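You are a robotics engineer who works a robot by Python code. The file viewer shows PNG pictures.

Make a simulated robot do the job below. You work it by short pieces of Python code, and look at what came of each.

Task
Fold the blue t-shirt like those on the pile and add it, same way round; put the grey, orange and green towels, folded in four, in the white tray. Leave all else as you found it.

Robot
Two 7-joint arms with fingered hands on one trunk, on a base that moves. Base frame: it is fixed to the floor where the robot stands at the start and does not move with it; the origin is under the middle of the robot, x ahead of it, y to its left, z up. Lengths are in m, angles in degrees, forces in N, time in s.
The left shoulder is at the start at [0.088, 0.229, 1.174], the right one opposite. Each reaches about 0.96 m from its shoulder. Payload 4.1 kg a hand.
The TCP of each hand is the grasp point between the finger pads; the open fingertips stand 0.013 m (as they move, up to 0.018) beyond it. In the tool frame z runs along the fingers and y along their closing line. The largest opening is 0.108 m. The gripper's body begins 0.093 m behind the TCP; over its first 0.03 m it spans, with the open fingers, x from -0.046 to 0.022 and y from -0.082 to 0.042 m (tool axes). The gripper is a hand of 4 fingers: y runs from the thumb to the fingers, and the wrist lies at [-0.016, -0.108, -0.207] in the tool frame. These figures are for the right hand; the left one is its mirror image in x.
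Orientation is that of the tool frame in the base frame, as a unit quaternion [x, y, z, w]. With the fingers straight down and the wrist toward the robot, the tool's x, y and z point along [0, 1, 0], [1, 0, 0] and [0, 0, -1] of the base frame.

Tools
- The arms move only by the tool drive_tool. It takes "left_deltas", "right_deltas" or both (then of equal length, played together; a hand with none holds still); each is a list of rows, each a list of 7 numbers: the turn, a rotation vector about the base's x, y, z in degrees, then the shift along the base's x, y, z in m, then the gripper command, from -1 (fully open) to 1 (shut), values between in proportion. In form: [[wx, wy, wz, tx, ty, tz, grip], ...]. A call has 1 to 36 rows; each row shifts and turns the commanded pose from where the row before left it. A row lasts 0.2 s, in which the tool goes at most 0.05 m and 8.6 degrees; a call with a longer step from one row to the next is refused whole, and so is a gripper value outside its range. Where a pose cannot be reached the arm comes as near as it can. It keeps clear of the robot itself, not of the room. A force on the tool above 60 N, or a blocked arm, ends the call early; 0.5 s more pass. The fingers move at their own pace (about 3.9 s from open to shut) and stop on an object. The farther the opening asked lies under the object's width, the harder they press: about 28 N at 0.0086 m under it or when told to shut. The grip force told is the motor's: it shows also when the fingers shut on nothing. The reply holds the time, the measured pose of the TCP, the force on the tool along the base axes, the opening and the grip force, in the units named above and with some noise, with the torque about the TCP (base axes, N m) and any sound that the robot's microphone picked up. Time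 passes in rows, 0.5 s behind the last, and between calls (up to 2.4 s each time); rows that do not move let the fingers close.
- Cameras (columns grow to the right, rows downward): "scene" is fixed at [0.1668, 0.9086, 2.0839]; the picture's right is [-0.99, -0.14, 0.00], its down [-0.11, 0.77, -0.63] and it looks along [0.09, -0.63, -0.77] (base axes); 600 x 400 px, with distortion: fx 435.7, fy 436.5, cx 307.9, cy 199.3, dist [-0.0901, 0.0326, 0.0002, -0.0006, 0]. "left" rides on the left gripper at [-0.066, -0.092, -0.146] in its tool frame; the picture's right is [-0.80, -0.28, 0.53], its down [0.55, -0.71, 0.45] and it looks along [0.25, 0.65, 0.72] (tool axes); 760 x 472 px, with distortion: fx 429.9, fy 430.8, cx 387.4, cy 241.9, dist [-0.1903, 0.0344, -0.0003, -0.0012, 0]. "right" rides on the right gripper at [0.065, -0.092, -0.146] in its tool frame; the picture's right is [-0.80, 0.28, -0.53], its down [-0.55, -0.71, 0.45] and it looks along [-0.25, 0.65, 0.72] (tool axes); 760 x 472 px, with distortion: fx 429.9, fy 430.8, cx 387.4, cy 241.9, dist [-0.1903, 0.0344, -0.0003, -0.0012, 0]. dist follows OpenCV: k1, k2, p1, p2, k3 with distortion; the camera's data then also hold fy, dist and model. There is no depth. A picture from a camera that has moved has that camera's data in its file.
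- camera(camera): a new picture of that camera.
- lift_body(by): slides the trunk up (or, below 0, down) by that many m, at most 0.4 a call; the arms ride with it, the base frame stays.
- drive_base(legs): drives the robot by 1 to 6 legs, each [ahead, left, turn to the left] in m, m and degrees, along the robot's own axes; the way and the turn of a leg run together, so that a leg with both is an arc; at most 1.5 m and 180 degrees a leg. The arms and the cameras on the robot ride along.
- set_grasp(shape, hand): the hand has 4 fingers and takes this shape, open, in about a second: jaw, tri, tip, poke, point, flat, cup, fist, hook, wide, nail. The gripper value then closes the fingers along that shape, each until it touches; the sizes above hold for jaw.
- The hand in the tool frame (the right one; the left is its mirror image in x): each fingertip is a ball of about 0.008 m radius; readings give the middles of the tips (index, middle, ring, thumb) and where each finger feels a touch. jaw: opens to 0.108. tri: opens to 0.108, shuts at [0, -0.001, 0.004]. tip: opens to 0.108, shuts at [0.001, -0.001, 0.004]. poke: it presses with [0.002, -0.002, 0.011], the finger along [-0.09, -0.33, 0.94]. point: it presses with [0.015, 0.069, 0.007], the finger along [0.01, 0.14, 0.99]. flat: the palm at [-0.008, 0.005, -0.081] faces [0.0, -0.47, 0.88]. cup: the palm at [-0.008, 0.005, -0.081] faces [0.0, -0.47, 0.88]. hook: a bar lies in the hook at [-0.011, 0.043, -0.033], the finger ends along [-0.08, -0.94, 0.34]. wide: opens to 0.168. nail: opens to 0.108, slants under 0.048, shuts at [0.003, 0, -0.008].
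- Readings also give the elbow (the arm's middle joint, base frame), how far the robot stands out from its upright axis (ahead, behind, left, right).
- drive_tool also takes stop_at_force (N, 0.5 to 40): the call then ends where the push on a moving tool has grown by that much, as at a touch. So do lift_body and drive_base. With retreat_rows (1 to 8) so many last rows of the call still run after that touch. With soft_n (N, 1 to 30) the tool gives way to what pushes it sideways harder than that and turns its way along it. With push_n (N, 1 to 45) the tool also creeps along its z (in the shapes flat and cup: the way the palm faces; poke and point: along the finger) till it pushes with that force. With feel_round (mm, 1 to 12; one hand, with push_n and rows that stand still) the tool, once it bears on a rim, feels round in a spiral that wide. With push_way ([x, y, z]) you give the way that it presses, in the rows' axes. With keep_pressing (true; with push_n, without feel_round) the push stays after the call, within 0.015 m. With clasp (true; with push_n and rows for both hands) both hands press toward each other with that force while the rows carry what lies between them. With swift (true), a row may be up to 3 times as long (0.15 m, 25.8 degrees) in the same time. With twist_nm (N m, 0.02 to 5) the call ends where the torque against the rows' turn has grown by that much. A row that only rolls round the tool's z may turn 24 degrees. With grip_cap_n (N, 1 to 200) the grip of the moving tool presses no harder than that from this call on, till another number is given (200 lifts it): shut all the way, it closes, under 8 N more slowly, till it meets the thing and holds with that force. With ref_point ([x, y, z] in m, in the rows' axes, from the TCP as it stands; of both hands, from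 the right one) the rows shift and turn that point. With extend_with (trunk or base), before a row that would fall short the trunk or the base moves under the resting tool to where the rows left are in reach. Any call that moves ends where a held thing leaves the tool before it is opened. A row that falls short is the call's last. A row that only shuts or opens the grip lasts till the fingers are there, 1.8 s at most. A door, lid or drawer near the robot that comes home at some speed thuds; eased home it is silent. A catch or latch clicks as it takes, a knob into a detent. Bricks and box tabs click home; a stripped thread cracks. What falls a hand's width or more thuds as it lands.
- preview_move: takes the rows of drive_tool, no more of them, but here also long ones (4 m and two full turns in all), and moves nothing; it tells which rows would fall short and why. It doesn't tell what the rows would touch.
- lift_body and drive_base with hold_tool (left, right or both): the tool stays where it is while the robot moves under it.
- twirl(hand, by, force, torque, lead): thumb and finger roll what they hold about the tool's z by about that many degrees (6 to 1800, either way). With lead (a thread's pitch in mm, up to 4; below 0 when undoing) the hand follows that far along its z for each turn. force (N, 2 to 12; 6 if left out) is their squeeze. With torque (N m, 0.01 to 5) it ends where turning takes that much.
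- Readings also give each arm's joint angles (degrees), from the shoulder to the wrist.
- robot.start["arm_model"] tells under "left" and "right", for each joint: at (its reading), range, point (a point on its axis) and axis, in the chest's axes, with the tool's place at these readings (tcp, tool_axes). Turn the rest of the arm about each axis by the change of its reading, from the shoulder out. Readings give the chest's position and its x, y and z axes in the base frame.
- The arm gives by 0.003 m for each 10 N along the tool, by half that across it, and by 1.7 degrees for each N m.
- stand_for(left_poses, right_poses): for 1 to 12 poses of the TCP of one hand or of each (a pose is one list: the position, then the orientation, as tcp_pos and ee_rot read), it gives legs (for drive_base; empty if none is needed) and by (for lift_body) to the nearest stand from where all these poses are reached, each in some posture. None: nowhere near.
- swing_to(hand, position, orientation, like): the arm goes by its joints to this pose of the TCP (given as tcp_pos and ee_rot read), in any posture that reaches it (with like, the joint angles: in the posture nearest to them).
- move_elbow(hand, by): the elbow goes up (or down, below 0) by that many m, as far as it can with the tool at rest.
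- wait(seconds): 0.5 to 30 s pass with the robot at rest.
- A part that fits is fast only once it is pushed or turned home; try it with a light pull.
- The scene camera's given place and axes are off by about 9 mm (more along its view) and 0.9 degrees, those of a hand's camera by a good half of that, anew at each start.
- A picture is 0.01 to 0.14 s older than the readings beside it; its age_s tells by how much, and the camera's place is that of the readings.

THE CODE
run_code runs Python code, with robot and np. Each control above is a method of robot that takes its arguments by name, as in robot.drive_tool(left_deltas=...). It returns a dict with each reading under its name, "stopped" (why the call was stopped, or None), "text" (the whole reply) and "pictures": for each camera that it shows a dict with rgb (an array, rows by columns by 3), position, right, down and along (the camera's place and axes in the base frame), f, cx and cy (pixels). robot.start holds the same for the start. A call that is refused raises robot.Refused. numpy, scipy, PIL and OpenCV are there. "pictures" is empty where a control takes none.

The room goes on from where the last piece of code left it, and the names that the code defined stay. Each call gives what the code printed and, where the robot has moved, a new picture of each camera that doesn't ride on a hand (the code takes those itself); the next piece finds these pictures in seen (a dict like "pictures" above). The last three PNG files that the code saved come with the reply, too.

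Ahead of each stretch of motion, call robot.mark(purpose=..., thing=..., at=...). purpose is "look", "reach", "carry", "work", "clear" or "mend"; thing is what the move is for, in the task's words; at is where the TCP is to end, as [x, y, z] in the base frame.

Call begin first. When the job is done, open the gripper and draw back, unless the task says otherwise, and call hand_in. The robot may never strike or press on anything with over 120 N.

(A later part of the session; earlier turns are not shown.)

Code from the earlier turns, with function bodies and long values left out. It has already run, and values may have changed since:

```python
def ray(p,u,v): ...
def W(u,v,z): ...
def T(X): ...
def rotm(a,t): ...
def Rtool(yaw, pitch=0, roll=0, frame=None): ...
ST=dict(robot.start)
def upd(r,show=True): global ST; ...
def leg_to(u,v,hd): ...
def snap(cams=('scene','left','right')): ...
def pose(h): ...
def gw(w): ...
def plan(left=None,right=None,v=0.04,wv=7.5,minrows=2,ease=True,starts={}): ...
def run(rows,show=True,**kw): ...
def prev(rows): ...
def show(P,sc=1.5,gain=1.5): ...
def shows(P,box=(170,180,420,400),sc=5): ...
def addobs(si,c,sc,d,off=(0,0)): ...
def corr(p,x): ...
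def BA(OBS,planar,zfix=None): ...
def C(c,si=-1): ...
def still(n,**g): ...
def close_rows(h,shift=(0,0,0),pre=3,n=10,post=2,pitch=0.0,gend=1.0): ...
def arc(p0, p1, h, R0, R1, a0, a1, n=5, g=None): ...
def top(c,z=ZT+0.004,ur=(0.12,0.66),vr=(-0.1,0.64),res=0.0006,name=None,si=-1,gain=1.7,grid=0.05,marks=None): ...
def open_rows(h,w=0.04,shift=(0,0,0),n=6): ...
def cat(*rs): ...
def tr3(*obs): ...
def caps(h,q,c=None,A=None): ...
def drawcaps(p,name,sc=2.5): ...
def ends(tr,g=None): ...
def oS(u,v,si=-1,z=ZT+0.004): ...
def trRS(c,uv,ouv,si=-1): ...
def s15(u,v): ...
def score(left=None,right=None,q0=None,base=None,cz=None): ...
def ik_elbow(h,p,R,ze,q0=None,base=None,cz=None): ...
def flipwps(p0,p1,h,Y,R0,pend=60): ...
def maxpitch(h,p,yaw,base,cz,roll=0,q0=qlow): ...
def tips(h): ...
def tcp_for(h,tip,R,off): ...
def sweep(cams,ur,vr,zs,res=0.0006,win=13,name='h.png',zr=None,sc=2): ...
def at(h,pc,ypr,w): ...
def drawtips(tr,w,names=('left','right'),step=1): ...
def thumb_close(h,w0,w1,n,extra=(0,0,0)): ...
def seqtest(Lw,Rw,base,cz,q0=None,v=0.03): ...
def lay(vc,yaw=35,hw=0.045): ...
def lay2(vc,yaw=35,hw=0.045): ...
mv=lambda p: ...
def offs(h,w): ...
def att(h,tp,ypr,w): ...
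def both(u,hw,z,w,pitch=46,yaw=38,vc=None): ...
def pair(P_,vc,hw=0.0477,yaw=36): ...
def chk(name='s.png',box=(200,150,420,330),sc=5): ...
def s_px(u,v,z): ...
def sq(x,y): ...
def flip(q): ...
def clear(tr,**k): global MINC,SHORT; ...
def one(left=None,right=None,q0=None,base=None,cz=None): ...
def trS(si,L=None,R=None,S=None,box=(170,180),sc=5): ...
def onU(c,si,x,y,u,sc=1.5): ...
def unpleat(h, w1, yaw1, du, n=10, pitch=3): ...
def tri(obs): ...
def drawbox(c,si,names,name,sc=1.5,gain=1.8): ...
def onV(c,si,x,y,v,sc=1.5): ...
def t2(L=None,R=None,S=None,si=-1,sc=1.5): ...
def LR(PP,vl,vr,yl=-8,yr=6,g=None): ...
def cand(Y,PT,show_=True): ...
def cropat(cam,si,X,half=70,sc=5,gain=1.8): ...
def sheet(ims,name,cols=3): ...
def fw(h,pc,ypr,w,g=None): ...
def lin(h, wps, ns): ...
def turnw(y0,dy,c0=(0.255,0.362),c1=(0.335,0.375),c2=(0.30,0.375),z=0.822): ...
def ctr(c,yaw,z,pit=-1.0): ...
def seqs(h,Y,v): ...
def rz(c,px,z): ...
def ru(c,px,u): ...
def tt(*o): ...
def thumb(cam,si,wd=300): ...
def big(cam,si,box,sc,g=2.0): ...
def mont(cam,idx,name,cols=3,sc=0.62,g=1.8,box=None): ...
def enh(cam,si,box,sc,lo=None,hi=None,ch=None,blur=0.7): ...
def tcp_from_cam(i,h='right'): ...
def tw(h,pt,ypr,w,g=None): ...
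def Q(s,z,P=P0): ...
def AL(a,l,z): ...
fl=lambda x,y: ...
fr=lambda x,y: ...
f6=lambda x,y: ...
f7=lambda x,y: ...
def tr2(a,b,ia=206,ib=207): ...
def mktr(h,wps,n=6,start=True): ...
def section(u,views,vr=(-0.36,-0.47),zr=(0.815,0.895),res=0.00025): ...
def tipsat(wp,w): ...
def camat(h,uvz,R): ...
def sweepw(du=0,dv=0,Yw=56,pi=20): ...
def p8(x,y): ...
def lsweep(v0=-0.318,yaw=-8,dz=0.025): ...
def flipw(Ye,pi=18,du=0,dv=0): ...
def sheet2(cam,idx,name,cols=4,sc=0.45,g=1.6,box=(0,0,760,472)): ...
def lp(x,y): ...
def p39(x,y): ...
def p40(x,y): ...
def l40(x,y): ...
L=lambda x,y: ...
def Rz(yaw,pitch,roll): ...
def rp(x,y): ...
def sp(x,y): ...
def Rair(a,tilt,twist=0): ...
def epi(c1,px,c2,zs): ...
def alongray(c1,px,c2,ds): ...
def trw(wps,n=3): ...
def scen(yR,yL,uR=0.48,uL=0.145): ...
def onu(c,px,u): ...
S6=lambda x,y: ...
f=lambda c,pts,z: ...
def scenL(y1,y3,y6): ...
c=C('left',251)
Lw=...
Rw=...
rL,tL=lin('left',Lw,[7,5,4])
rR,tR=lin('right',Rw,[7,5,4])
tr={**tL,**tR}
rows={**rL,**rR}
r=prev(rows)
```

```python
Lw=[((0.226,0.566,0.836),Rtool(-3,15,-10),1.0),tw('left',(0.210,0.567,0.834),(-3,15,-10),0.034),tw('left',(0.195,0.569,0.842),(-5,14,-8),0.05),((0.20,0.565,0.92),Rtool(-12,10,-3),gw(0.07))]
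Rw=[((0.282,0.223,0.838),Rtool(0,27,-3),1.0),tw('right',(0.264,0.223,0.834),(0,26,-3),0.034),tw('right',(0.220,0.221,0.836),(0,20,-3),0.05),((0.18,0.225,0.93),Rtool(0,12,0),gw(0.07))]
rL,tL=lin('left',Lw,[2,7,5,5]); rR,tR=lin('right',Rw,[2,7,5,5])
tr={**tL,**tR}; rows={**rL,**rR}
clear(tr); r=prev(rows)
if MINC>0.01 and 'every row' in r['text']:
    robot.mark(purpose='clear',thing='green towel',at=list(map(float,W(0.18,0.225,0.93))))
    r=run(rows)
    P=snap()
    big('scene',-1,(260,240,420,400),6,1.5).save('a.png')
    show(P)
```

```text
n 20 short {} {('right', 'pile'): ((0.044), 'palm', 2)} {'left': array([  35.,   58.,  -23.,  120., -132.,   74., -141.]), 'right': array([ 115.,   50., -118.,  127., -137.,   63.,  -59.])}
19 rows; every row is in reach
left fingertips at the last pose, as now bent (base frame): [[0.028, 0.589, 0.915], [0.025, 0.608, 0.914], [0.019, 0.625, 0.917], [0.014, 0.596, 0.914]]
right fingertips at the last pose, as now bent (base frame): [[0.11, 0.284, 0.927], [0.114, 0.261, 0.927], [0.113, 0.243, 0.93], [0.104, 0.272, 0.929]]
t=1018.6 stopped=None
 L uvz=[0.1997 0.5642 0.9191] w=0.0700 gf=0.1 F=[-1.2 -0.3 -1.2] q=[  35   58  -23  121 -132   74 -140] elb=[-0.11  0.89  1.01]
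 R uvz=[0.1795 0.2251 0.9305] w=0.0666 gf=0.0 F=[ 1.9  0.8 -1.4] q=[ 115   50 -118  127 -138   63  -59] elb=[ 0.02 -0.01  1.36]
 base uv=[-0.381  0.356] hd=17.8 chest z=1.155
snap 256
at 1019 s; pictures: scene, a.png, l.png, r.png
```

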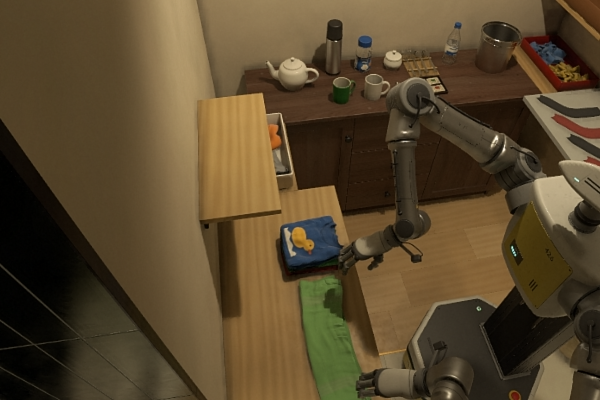

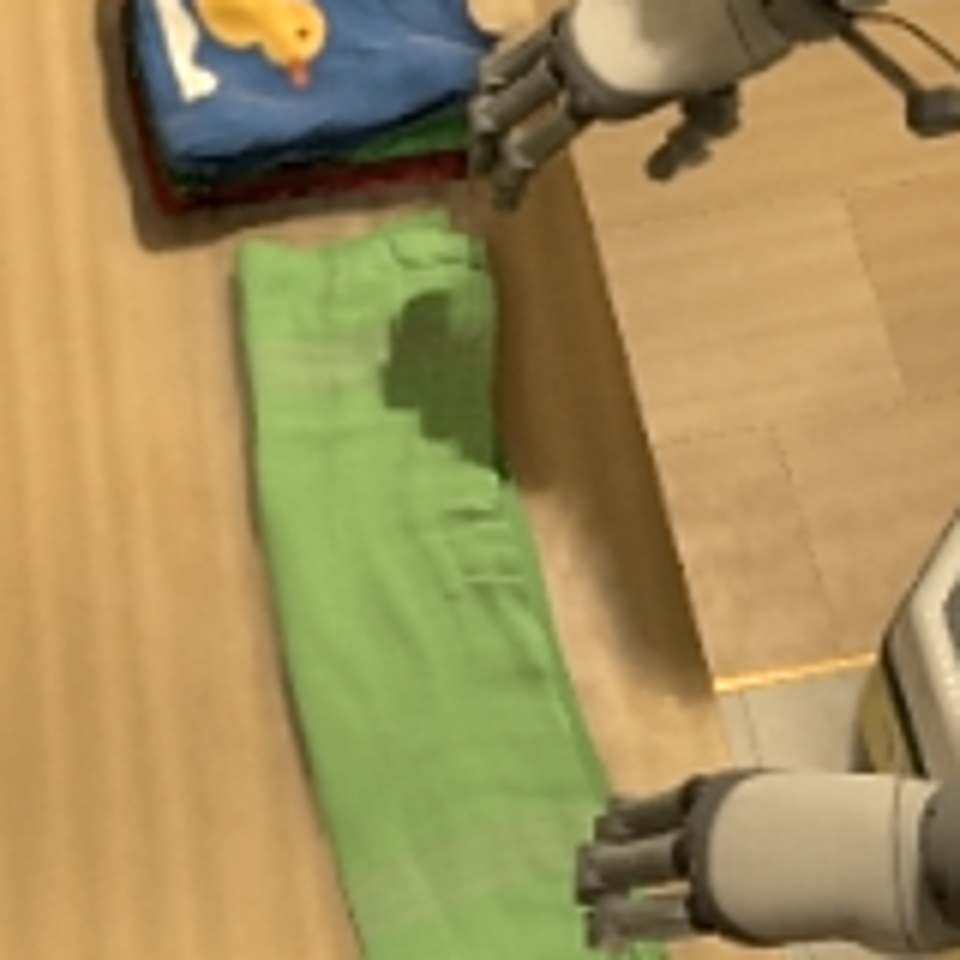

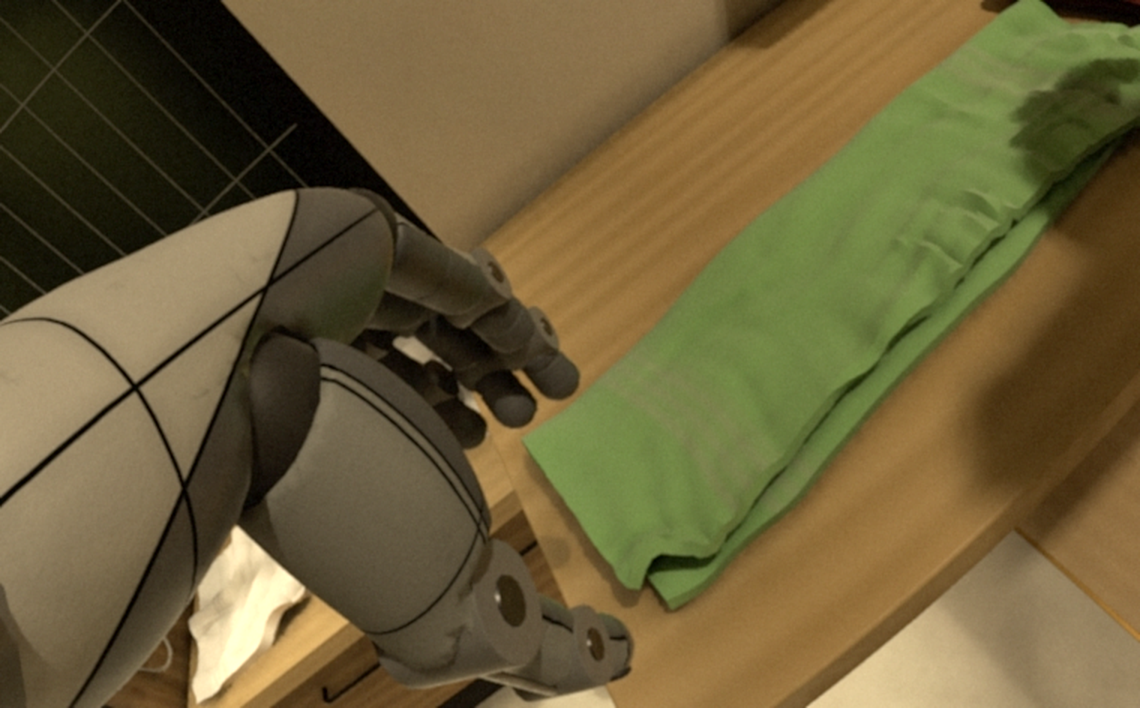

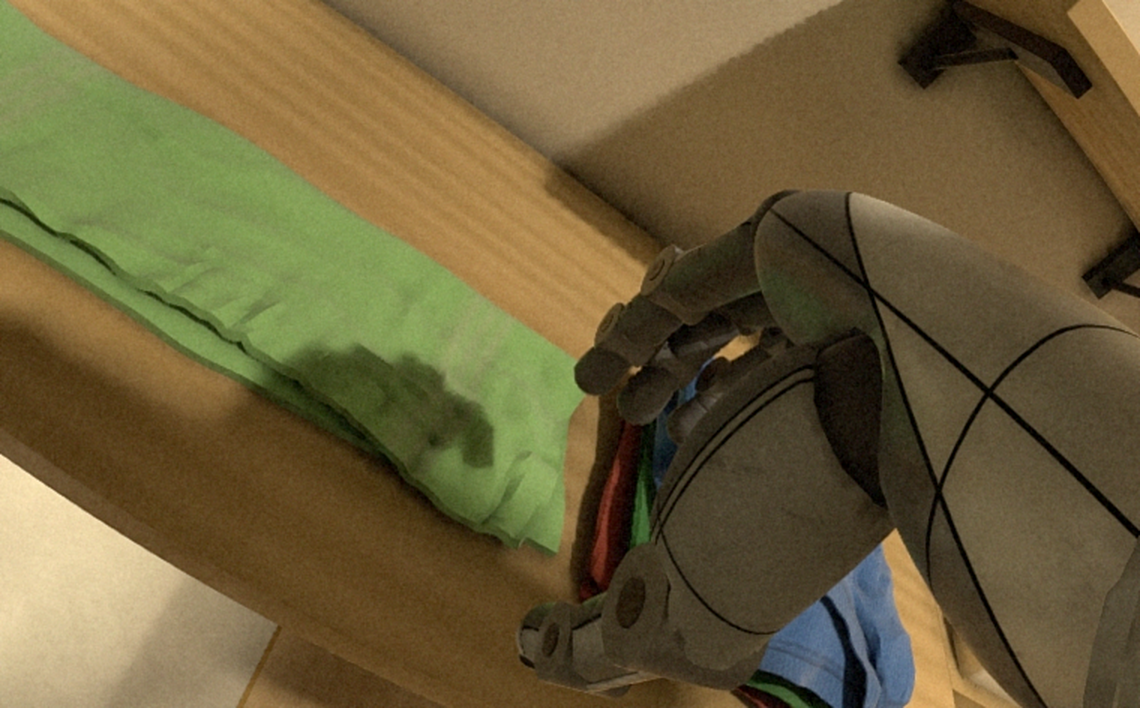

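```python
top('left',z=0.822,ur=(0.13,0.45),vr=(0.1,0.66),res=0.0005,name='l.png',gain=1.5)
top('right',z=0.822,ur=(0.13,0.45),vr=(0.1,0.66),res=0.0005,name='r.png',gain=1.5)
top('scene',z=0.822,ur=(0.13,0.45),vr=(0.1,0.66),res=0.0005,name='s.png',gain=1.4)
```

```text
at 1019 s; pictures: l.png, r.png, s.png
```

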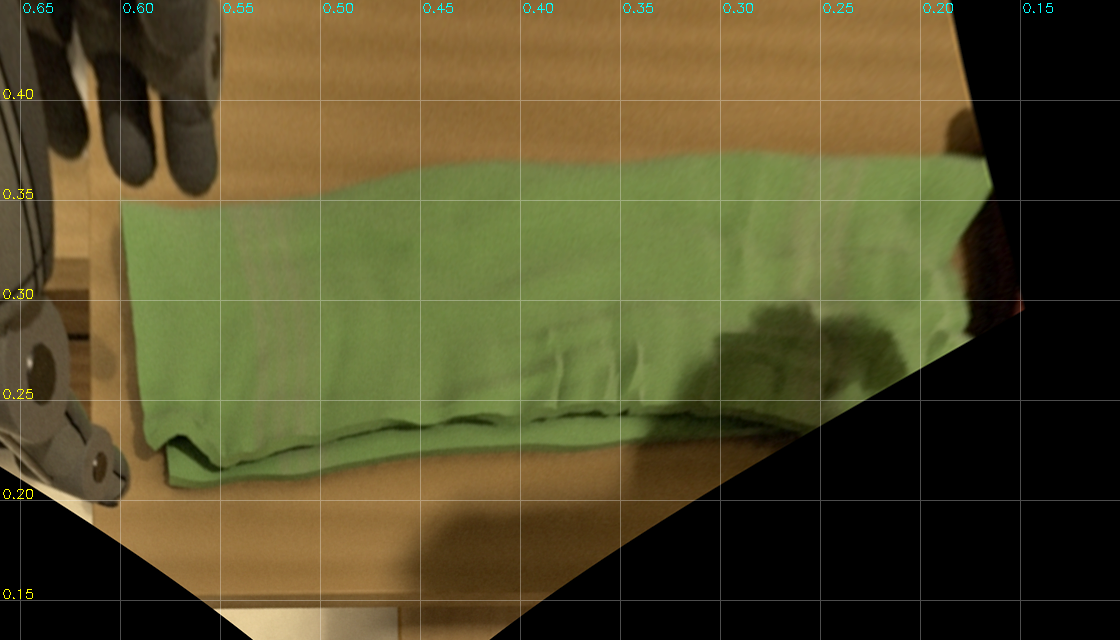

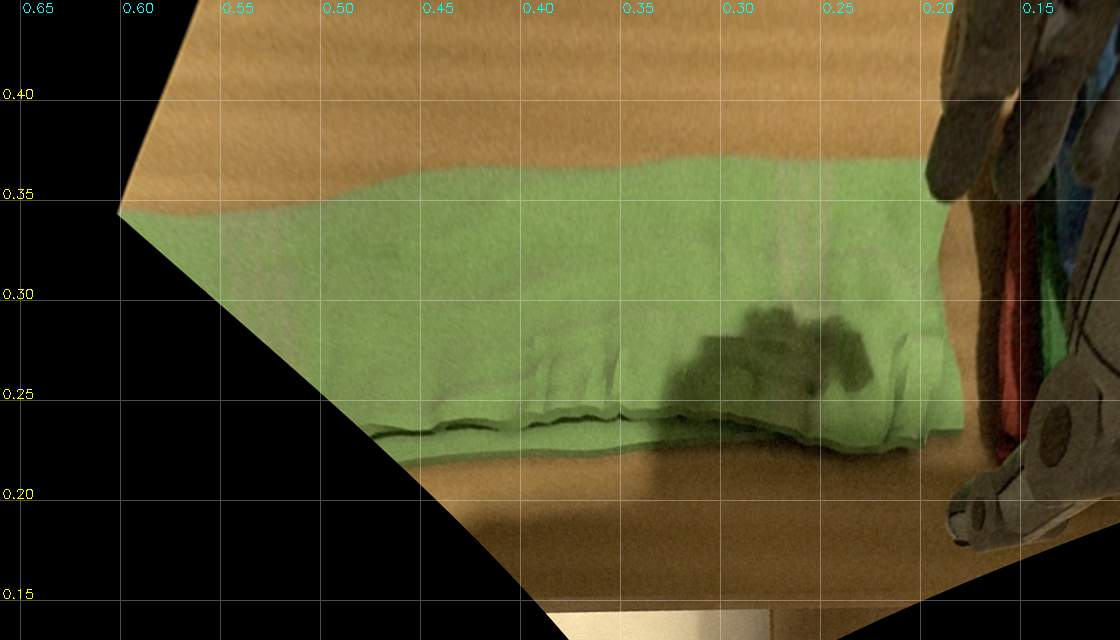

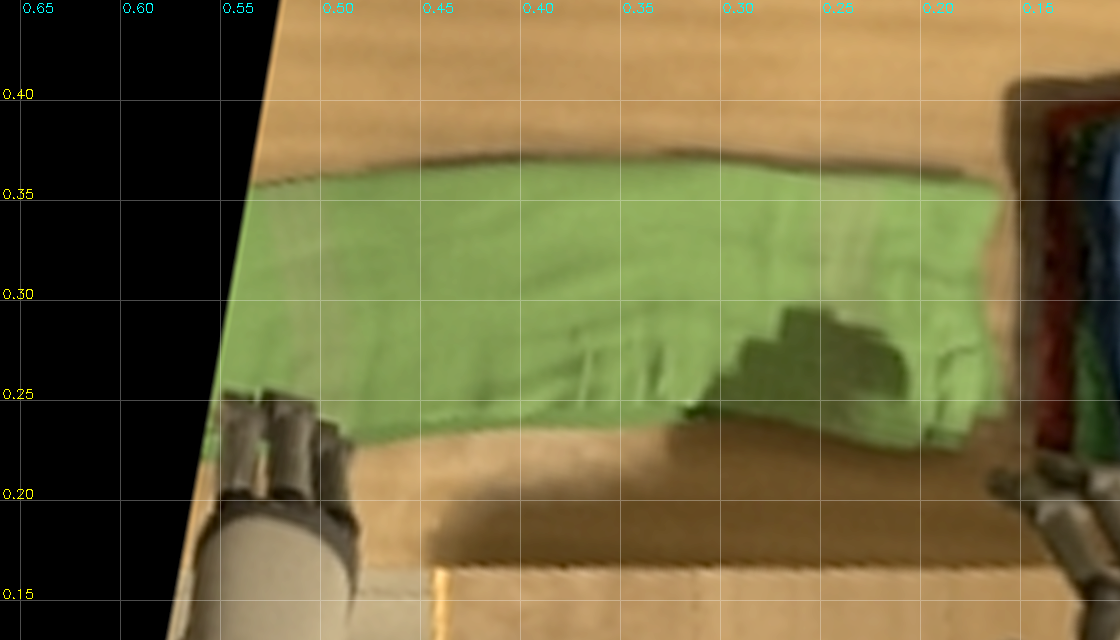

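```python
def ride(h,base):
    p,R=pose(h);x,y,hd=ST['robot x, y, heading'];b0=np.array([x,y,0]);b1=W(base[0],base[1],0)
    Q=rotm([0,0,1],np.radians(17.6+base[2]-hd));return T(b1+Q@(p-b0)),Q@R
def scen2(base):
    Lw=[ride('left',base),((0.287,0.485,0.833),Rtool(-48,0,0)),((0.287,0.555,0.833),Rtool(-48,0,0)),((0.275,0.64,0.865),Rtool(-60,25,0)),((0.27,0.648,0.818),Rtool(-65,39,0)),((0.283,0.626,0.82),Rtool(-65,39,0)),((0.29,0.56,0.92),Rtool(-72,30,8)),((0.295,0.45,0.99),Rtool(-80,18,16)),((0.303,0.28,0.85),Rtool(-88,3,22)),((0.30,0.25,0.9),Rtool(-80,5,20))]
    Rw=[ride('right',base)]*len(Lw)
    return {'left':trw(Lw),'right':trw(Rw)}
def scen3(base):
    Rw=[ride('right',base),((0.30,0.35,0.845),Rtool(-50,0,0)),((0.27,0.35,0.845),Rtool(-5,0,0)),((0.235,0.35,0.845),Rtool(40,0,0)),((0.12,0.33,0.82),Rtool(33,39,0)),((0.15,0.35,0.815),Rtool(33,39,0)),((0.15,0.35,1.1),Rtool(10,20,0))]
    Lw=[((0.2,0.75,1.05),Rtool(-40,10,0))]*len(Rw)
    return {'left':trw(Lw),'right':trw(Rw)}
for base in [(-0.33,0.62,-30),(-0.30,0.7,-40),(-0.27,0.75,-45),(-0.32,0.66,-45),(-0.25,0.8,-52)]:
    print(base,[ride(h,base)[0].round(3) for h in('left','right')]); clear(scen2(base),base=base); clear(scen3(base),base=base)
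```

```text
(-0.33, 0.62, -30) [array([0.277, 0.508, 0.919]), array([0.089, 0.225, 0.93 ])]
n 28 short {} {} {'left': array([  86.,   37.,  -84.,   79., -118.,   42., -161.]), 'right': array([ 114.,   50., -118.,  126., -138.,   62.,  -60.])}
n 19 short {'right': ((0.012), (9.1), 9)} {('right', 'table'): ((0.045), 'palm', 15)} {'left': array([   3.,   61.,   42.,  135., -103.,   97., -162.]), 'right': array([ 144.,   47., -146.,  117.,  -45.,  -12., -171.])}
(-0.3, 0.7, -40) [array([0.278, 0.484, 0.919]), array([0.044, 0.238, 0.93 ])]
n 28 short {} {} {'left': array([  74.,   38.,  -64.,   80., -130.,   57., -162.]), 'right': array([ 114.,   50., -118.,  126., -138.,   62.,  -60.])}
n 19 short {'right': ((0.02), (15.6), 9)} {('right', 'table'): ((0.051), 'palm', 15)} {'left': array([ -65.,   89.,   80.,  143., -101.,   58., -133.]), 'right': array([ 137.,   49., -137.,  111.,  -62.,   -7., -163.])}
(-0.27, 0.75, -45) [array([0.287, 0.484, 0.919]), array([0.032, 0.26 , 0.93 ])]
n 28 short {} {} {'left': array([  69.,   35.,  -55.,   79., -137.,   64., -163.]), 'right': array([ 114.,   50., -118.,  126., -138.,   62.,  -60.])}
n 19 short {'left': ((0.016), (5.7), 18), 'right': ((0.023), (18.8), 9)} {('right', 'table'): ((0.051), 'palm', 15)} {'left': array([ -65.,   94.,   83.,  143.,  -97.,   64., -126.]), 'right': array([ 119.,   59., -113.,  107.,  -72.,   10., -169.])}
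(-0.32, 0.66, -45) [array([0.237, 0.394, 0.919]), array([-0.018,  0.17 ,  0.93 ])]
n 28 short {} {} {'left': array([  67.,   50.,  -59.,   90., -130.,   58., -162.]), 'right': array([ 114.,   50., -118.,  126., -138.,   62.,  -60.])}
n 19 short {'right': ((0.021), (16.3), 9)} {('right', 'table'): ((0.051), 'palm', 15)} {'left': array([ -11.,   55.,   66.,  142.,  -99.,  107., -159.]), 'right': array([ 137.,   38., -133.,  107.,  -56.,   -8., -163.])}
(-0.25, 0.8, -52) [array([0.27 , 0.468, 0.919]), array([-0.01 ,  0.277,  0.93 ])]
n 28 short {} {} {'left': array([  64.,   35.,  -47.,   78., -142.,   68., -164.]), 'right': array([ 114.,   50., -118.,  126., -138.,   62.,  -60.])}
n 19 short {'left': ((0.027), (9.2), 18), 'right': ((0.021), (15.9), 8)} {('right', 'table'): ((0.051), 'palm', 15)} {'left': array([ -65.,   98.,   87.,  143.,  -95.,   72., -117.]), 'right': array([ 138.,   41., -134.,  100., -127.,  -15.,  -97.])}
at 1019 s; pictures: none, as the robot has not moved
```

```python
b=(-0.31,0.67,-35)
print([ride(h,b)[0].round(3) for h in('left','right')])
robot.mark(purpose='reach',thing='green towel',at=list(map(float,W(*ride('left',b)[0]))))
leg=leg_to(-0.31,0.67,17.6-35); print(leg)
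r=robot.drive_base(legs=[leg]); upd(r)
P=snap()
top('left',z=0.822,ur=(0.13,0.65),vr=(0.1,0.66),res=0.0006,name='l.png',gain=1.5)
top('right',z=0.822,ur=(0.13,0.65),vr=(0.1,0.66),res=0.0006,name='r.png',gain=1.5)
big('scene',-1,(260,240,420,400),6,1.5).save('a.png')
```

```text
[array([0.285, 0.505, 0.919]), array([0.073, 0.24 , 0.93 ])]
[-0.026268824777878143, 0.32579474947575743, -35.2]
t=1021.3 stopped=None
 L uvz=[0.2831 0.4911 0.9191] w=0.0700 gf=0.0 F=[-0.6  1.6 -2.2] q=[  35   58  -23  121 -133   74 -140] elb=[0.23 0.94 1.01]
 R uvz=[0.0657 0.2307 0.9306] w=0.0666 gf=0.1 F=[ 0.8 -1.  -0.9] q=[ 115   50 -118  127 -138   63  -59] elb=[-0.21  0.13  1.36]
 base uv=[-0.311  0.67 ] hd=-18.8 chest z=1.155
snap 257
at 1021 s; pictures: scene, l.png, r.png, a.png
```

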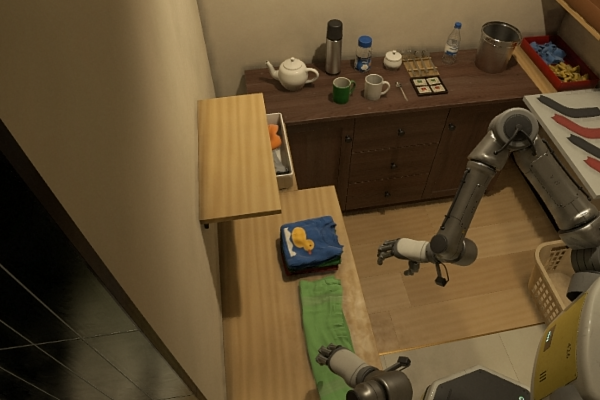

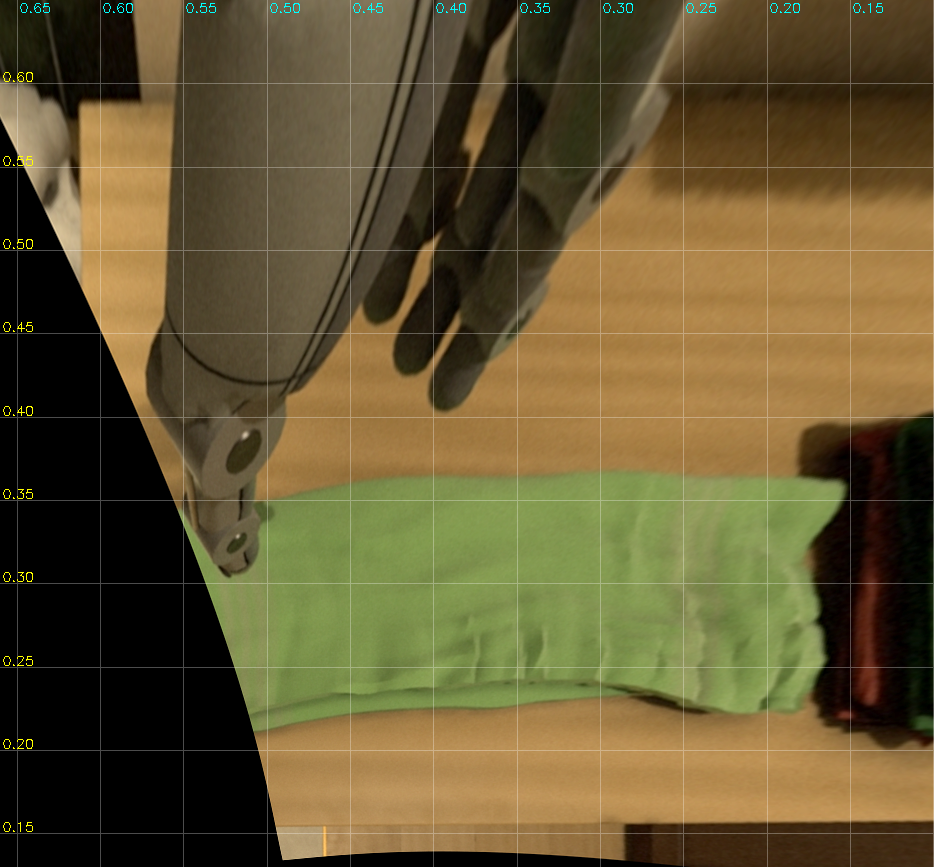

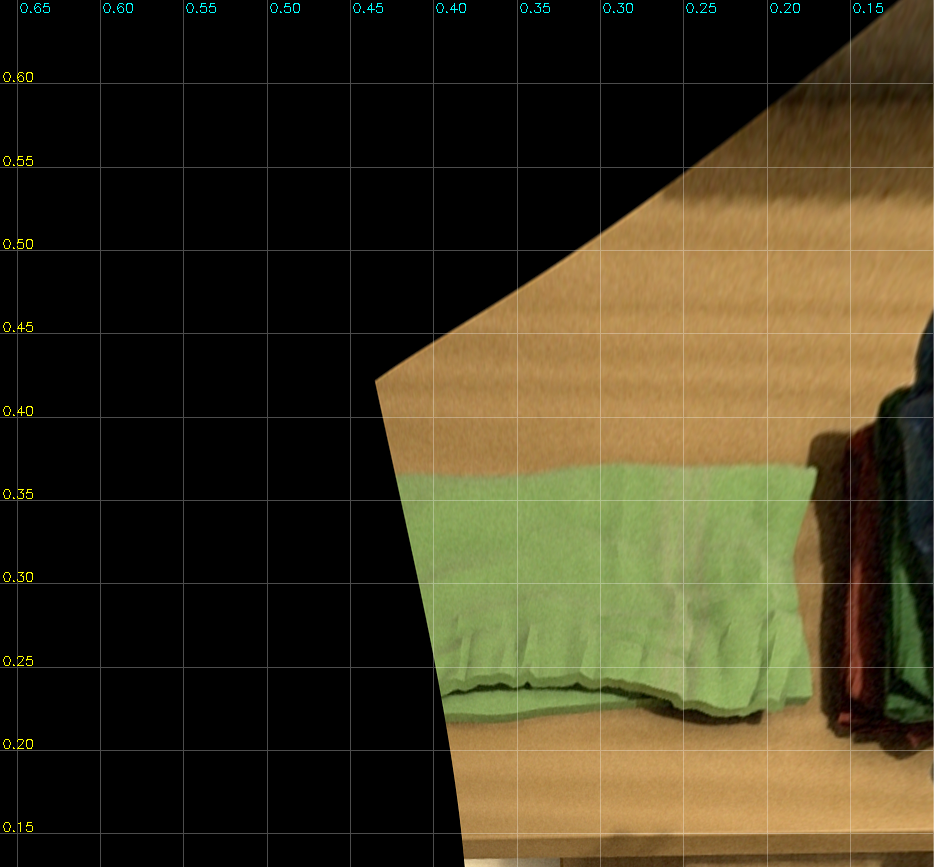

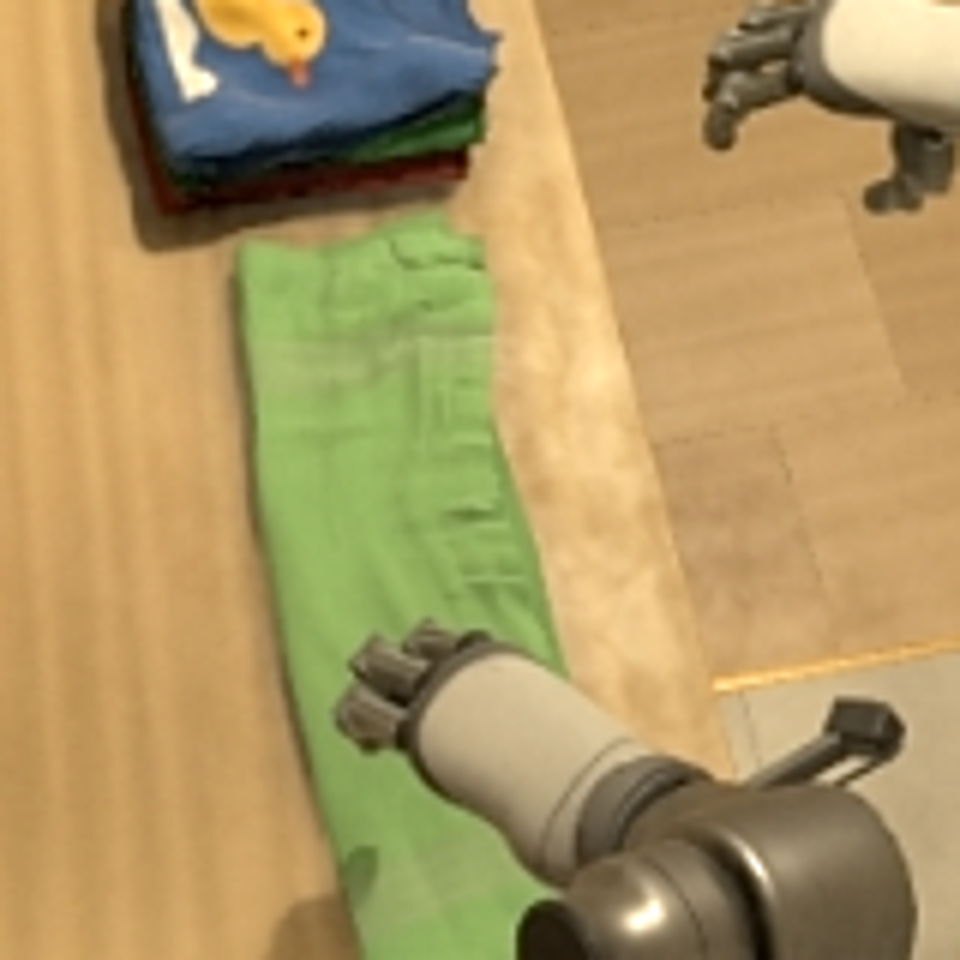

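```python
Rp=Rtool(-48,0,0)
rows,tr=lin('left',[((0.285,0.49,0.86),Rp,gw(0.07)),((0.285,0.49,0.837),Rp,gw(0.07))],[3,3])
clear(tr); r=prev(rows)
if MINC>0.01 and 'every row' in r['text']:
    robot.mark(purpose='reach',thing='green towel',at=list(map(float,W(0.285,0.49,0.835))))
    r=run(rows)
    robot.mark(purpose='work',thing='green towel',at=list(map(float,W(0.285,0.558,0.833))))
    d=(W(0,0.068,0)-W(0,0,0))
    rows={'left_deltas':[[0,0,0,0,0,0,gw(0.07)]]*3+[[0,0,0]+list(d*k)+[gw(0.07)] for k in (0.06,0.12,0.16,0.16,0.16,0.16,0.12,0.06)]}
    r=run(rows,push_n=6)
    P=snap()
    top('left',z=0.822,ur=(0.13,0.45),vr=(0.15,0.7),res=0.0005,name='l.png',gain=1.5)
    big('right',-1,(0,0,760,472),1.5,1.5).save('r.png')
    big('scene',-1,(260,240,420,400),6,1.5).save('a.png')
```

```text
n 7 short {} {} {'left': array([  35.,   53.,  -31.,  112., -135.,   76., -144.])}
6 rows; every row is in reach
left fingertips at the last pose, as now bent (base frame): [[0.155, 0.524, 0.833], [0.165, 0.539, 0.833], [0.175, 0.555, 0.836], [0.089, 0.579, 0.834]]
t=1022.9 stopped=None
 L uvz=[0.2846 0.489  0.837 ] w=0.0700 gf=0.0 F=[-0.9 -1.  -1.9] q=[  36   53  -31  112 -135   76 -143] elb=[0.23 0.91 0.99]
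 R uvz=[0.0654 0.23   0.9303] w=0.0666 gf=0.0 F=[ 1.3 -0.4 -0.3] q=[ 115   50 -118  127 -138   63  -59] elb=[-0.21  0.13  1.36]
 base uv=[-0.311  0.67 ] hd=-18.8 chest z=1.155
t=1025.6 stopped=None
 L uvz=[0.2857 0.5561 0.8323] w=0.0549 gf=1.5 F=[ 0.5 -1.5  5. ] q=[  27   63  -28  118 -131   70 -144] elb=[0.21 0.98 1.01]
 R uvz=[0.0653 0.2299 0.9303] w=0.0666 gf=0.0 F=[0.1 0.1 0.4] q=[ 115   50 -118  127 -138   63  -59] elb=[-0.21  0.13  1.36]
 base uv=[-0.311  0.67 ] hd=-18.8 chest z=1.155
snap 258
at 1026 s; pictures: scene, l.png, r.png, a.png
```

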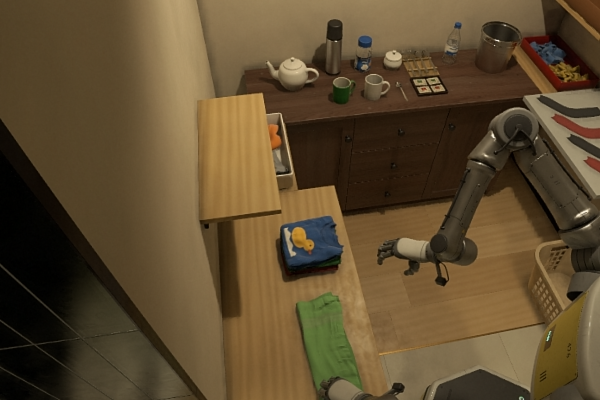

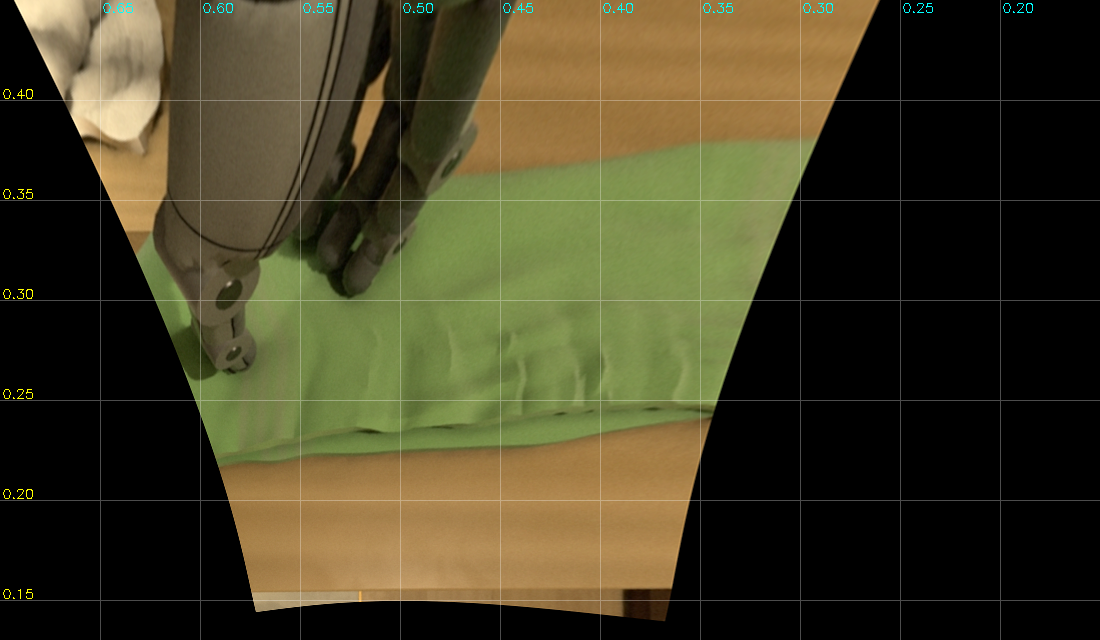

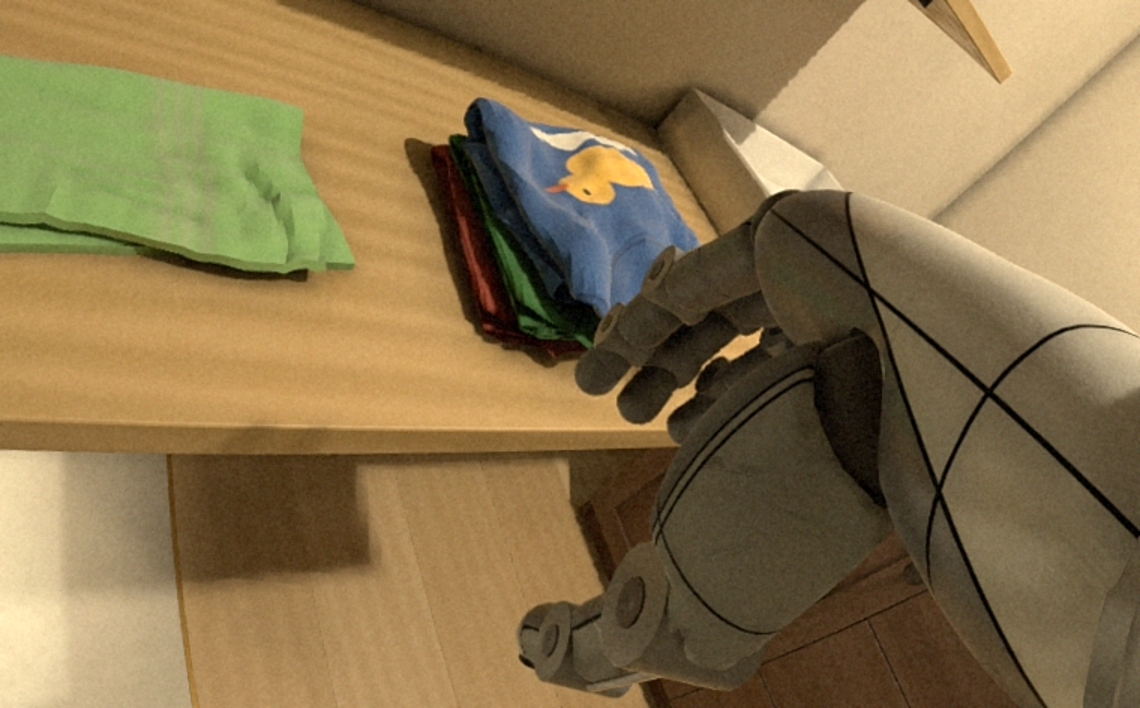

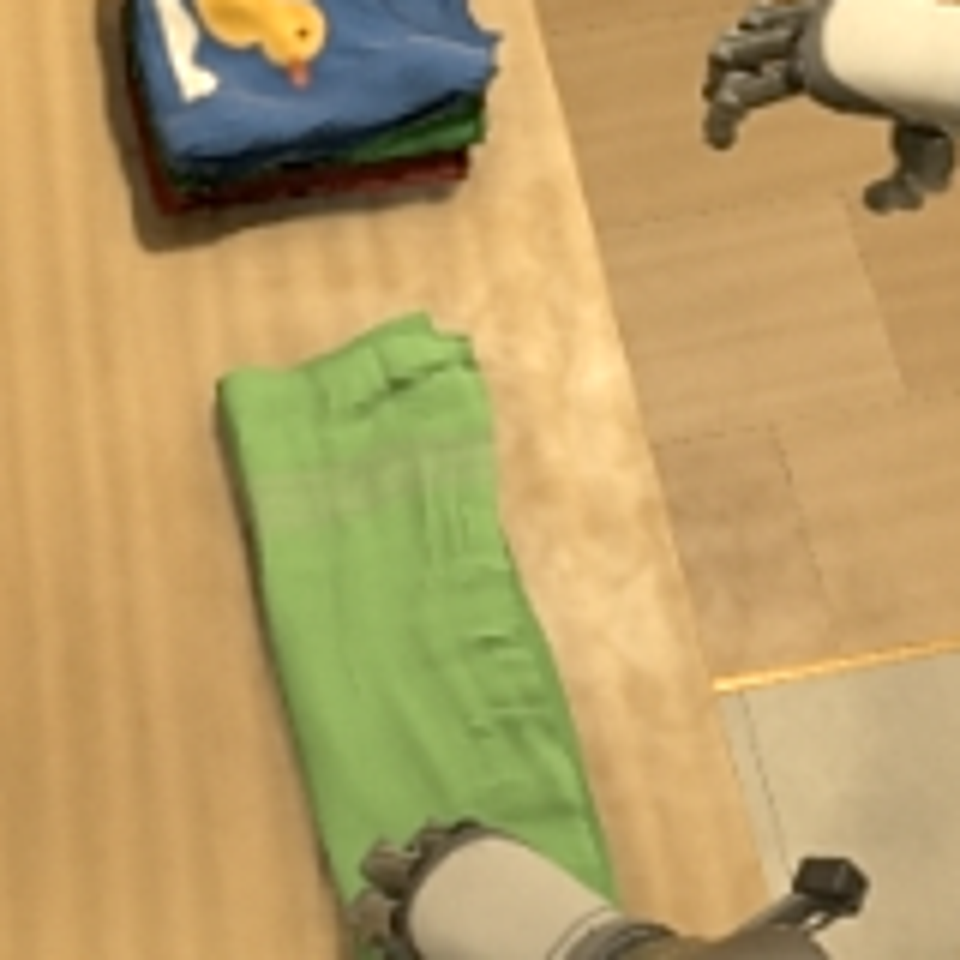

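```python
Y=(-65,39,0)
wps=[((0.283,0.568,0.86),Rtool(-50,6,0),gw(0.075)),tw('left',(0.255,0.66,0.858),(-58,24,0),0.085),tw('left',(0.252,0.70,0.835),Y,0.085)]
full=wps+[tw('left',(0.254,0.69,0.786),Y,0.085),tw('left',(0.279,0.630,0.79),Y,0.085),((0.282,0.622,0.821),Rtool(*Y),1.0)]
rows,tr=lin('left',full,[2,4,4,3,3,4]); clear(tr); r=prev(rows)
rows,tr=lin('left',wps,[2,4,4])
if MINC>0.005 and 'every row' in r['text']:
    robot.mark(purpose='reach',thing='green towel',at=list(map(float,W(0.282,0.622,0.821))))
    r=run(rows)
    P=snap()
    top('left',z=0.815,ur=(0.13,0.45),vr=(0.35,0.75),res=0.0004,name='s.png',gain=1.5)
    big('left',-1,(0,0,760,472),1.5,1.5).save('l.png')
    print([t.round(3) for t in tips('left')])
```

```text
n 21 short {} {('left', 'table'): ((0.058), 'palm', 16)} {'left': array([  -8.,   74.,  -17.,  117., -147.,    0., -149.])}
20 rows; every row is in reach
left fingertips at the last pose, as now bent (base frame): [[0.095, 0.651, 0.837], [0.108, 0.663, 0.837], [0.117, 0.679, 0.837], [0.066, 0.697, 0.796]]
t=1028.3 stopped=None
 L uvz=[0.264  0.6672 0.8659] w=0.0857 gf=0.2 F=[-1.7 -0.1 -3.3] q=[ -23   81   -2  123 -144   -2 -146] elb=[0.07 1.15 1.1 ]
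 R uvz=[0.0656 0.23   0.9303] w=0.0666 gf=0.0 F=[ 0.9  0.4 -0.1] q=[ 115   50 -118  127 -138   63  -59] elb=[-0.21  0.13  1.36]
 base uv=[-0.311  0.67 ] hd=-18.8 chest z=1.155
snap 259
[array([0.274, 0.626, 0.894]), array([0.29 , 0.634, 0.894]), array([0.306, 0.643, 0.897]), array([0.253, 0.704, 0.832])]
at 1028 s; pictures: scene, s.png, l.png
```

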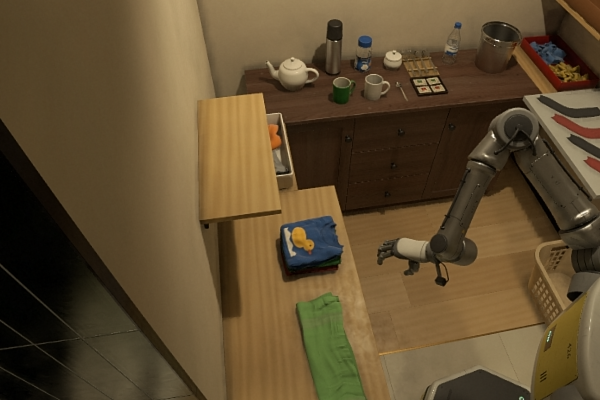

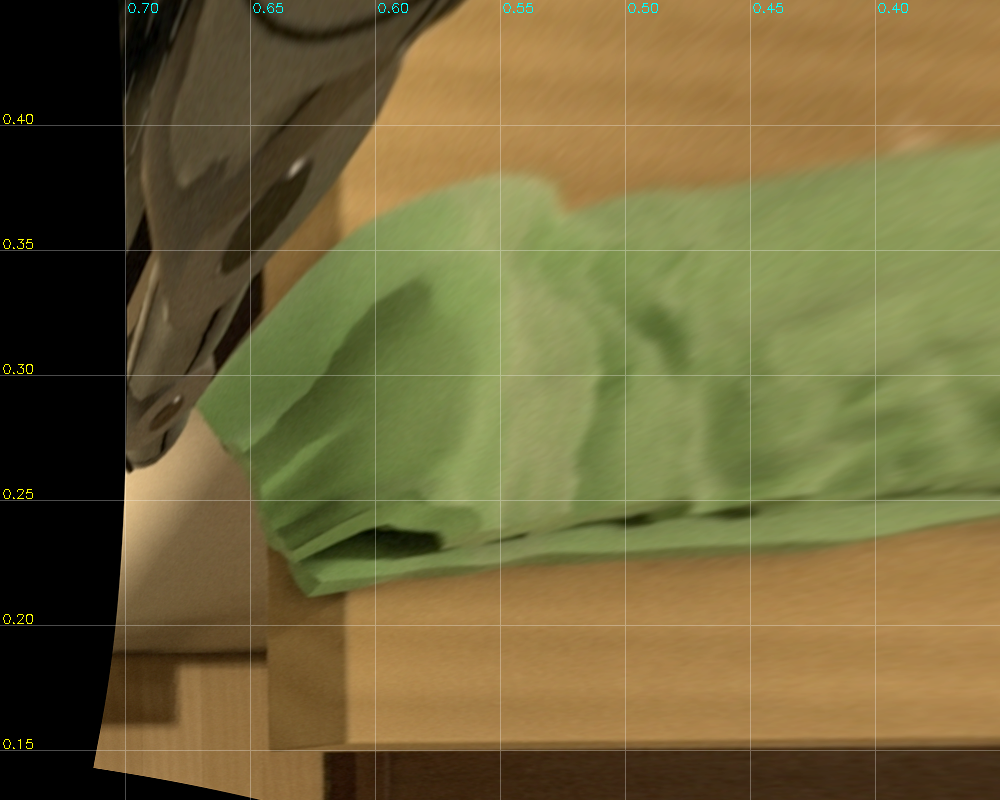

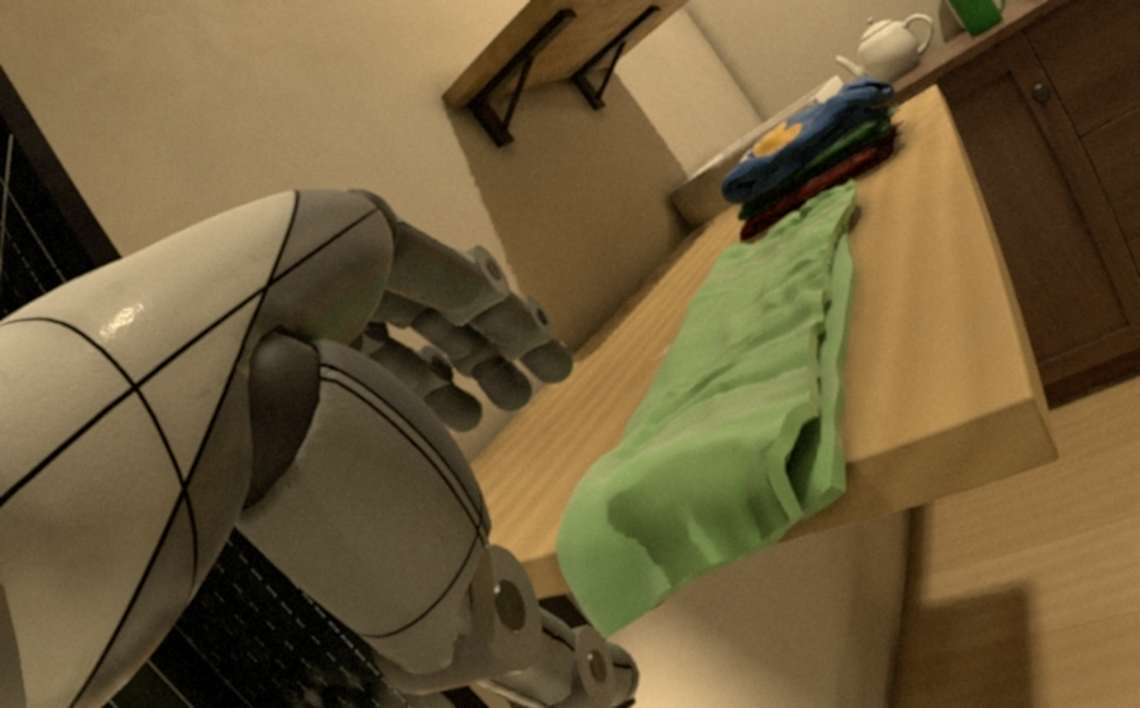

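```python
cL=C('left',-1); print(T(cL['position']).round(3))
def onv(c,px,v):
    o,d=ray(c,*px);o=T(o);d=T(d);return (o+d*(v-o[1])/d[1]).round(3)
print('table corner',rz(cL,(1033/1.5,397/1.5),0.813).round(3), 'edge',rz(cL,(850/1.5,462/1.5),0.813).round(3),rz(cL,(530/1.5,560/1.5),0.813).round(3))
print('under',onv(cL,(1057/1.5,457/1.5),0.612),onv(cL,(785/1.5,540/1.5),0.612))
for px in [(845,492),(800,520),(730,560),(670,592),(605,635)]:
    print(px,[onv(cL,(px[0]/1.5,px[1]/1.5),v).tolist() for v in(0.62,0.63,0.64,0.65)])
big('left',-1,(330,250,620,450),4,1.5).save('a.png')
```

```text
[0.134 0.785 0.922]
table corner [0.153 0.609 0.813] edge [0.213 0.609 0.813] [0.376 0.612 0.813]
under [0.153 0.612 0.793] [0.249 0.612 0.792]
(845, 492) [[0.215, 0.62, 0.81], [0.21, 0.63, 0.817], [0.205, 0.64, 0.823], [0.2, 0.65, 0.83]]
(800, 520) [[0.235, 0.62, 0.804], [0.229, 0.63, 0.811], [0.222, 0.64, 0.818], [0.216, 0.65, 0.826]]
(730, 560) [[0.269, 0.62, 0.795], [0.261, 0.63, 0.803], [0.253, 0.64, 0.81], [0.245, 0.65, 0.818]]
(670, 592) [[0.305, 0.62, 0.786], [0.295, 0.63, 0.794], [0.284, 0.64, 0.802], [0.274, 0.65, 0.81]]
(605, 635) [[0.357, 0.62, 0.767], [0.344, 0.63, 0.777], [0.33, 0.64, 0.786], [0.317, 0.65, 0.795]]
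at 1028 s; pictures: a.png
```

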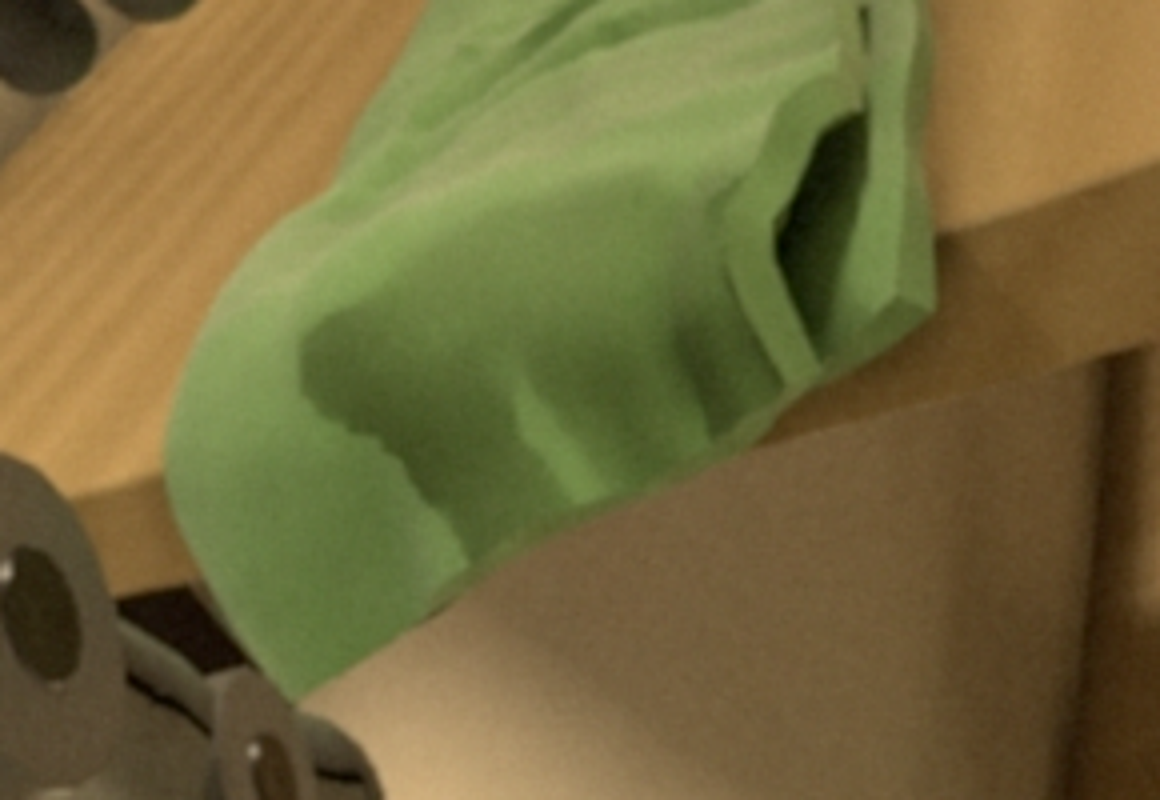

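```python
wps=[tw('left',(0.255,0.688,0.778),Y,0.083),tw('left',(0.277,0.623,0.777),Y,0.08),tw('left',(0.278,0.6225,0.806),Y,0.045),tw('left',(0.279,0.618,0.821),Y,0.015),((0.281,0.612,0.829),Rtool(*Y),1.0),((0.281,0.612,0.829),Rtool(*Y),1.0)]
print([np.round(w[0],3) for w in wps])
rows,tr=lin('left',wps,[4,5,7,6,3,2]); clear(tr); r=prev(rows)
if MINC>0.005 and 'every row' in r['text']:
    rows,tr=lin('left',wps[:3],[4,5,7])
    r=run(rows,grip_cap_n=200)
    P=snap()
    big('left',-1,(250,180,650,472),3,1.5).save('l.png')
    print([t.round(3) for t in tips('left')])
```

```text
[array([0.268, 0.654, 0.811]), array([0.289, 0.59 , 0.81 ]), array([0.285, 0.601, 0.828]), array([0.281, 0.608, 0.833]), array([0.281, 0.612, 0.829]), array([0.281, 0.612, 0.829])]
n 28 short {} {('left', 'table'): ((0.043), 'palm', 9)} {'left': array([  -6.,   73.,  -17.,  118., -149.,    3., -147.])}
27 rows; every row is in reach
left fingertips at the last pose, as now bent (base frame): [[0.105, 0.631, 0.857], [0.118, 0.644, 0.857], [0.13, 0.658, 0.86], [0.063, 0.699, 0.795]]
t=1032.0 stopped=None
 L uvz=[0.2841 0.601  0.8274] w=0.0421 gf=0.0 F=[-3.1  1.  -3.7] q=[  -4   72  -18  118 -149    5 -147] elb=[0.11 1.11 1.03]
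 R uvz=[0.0654 0.2303 0.9304] w=0.0666 gf=0.0 F=[ 0.7  0.6 -0.2] q=[ 115   50 -118  127 -138   63  -59] elb=[-0.21  0.13  1.36]
 base uv=[-0.311  0.67 ] hd=-18.8 chest z=1.155
snap 260
[array([0.286, 0.577, 0.84 ]), array([0.305, 0.581, 0.843]), array([0.318, 0.592, 0.846]), array([0.278, 0.619, 0.809])]
at 1032 s; pictures: scene, l.png
```

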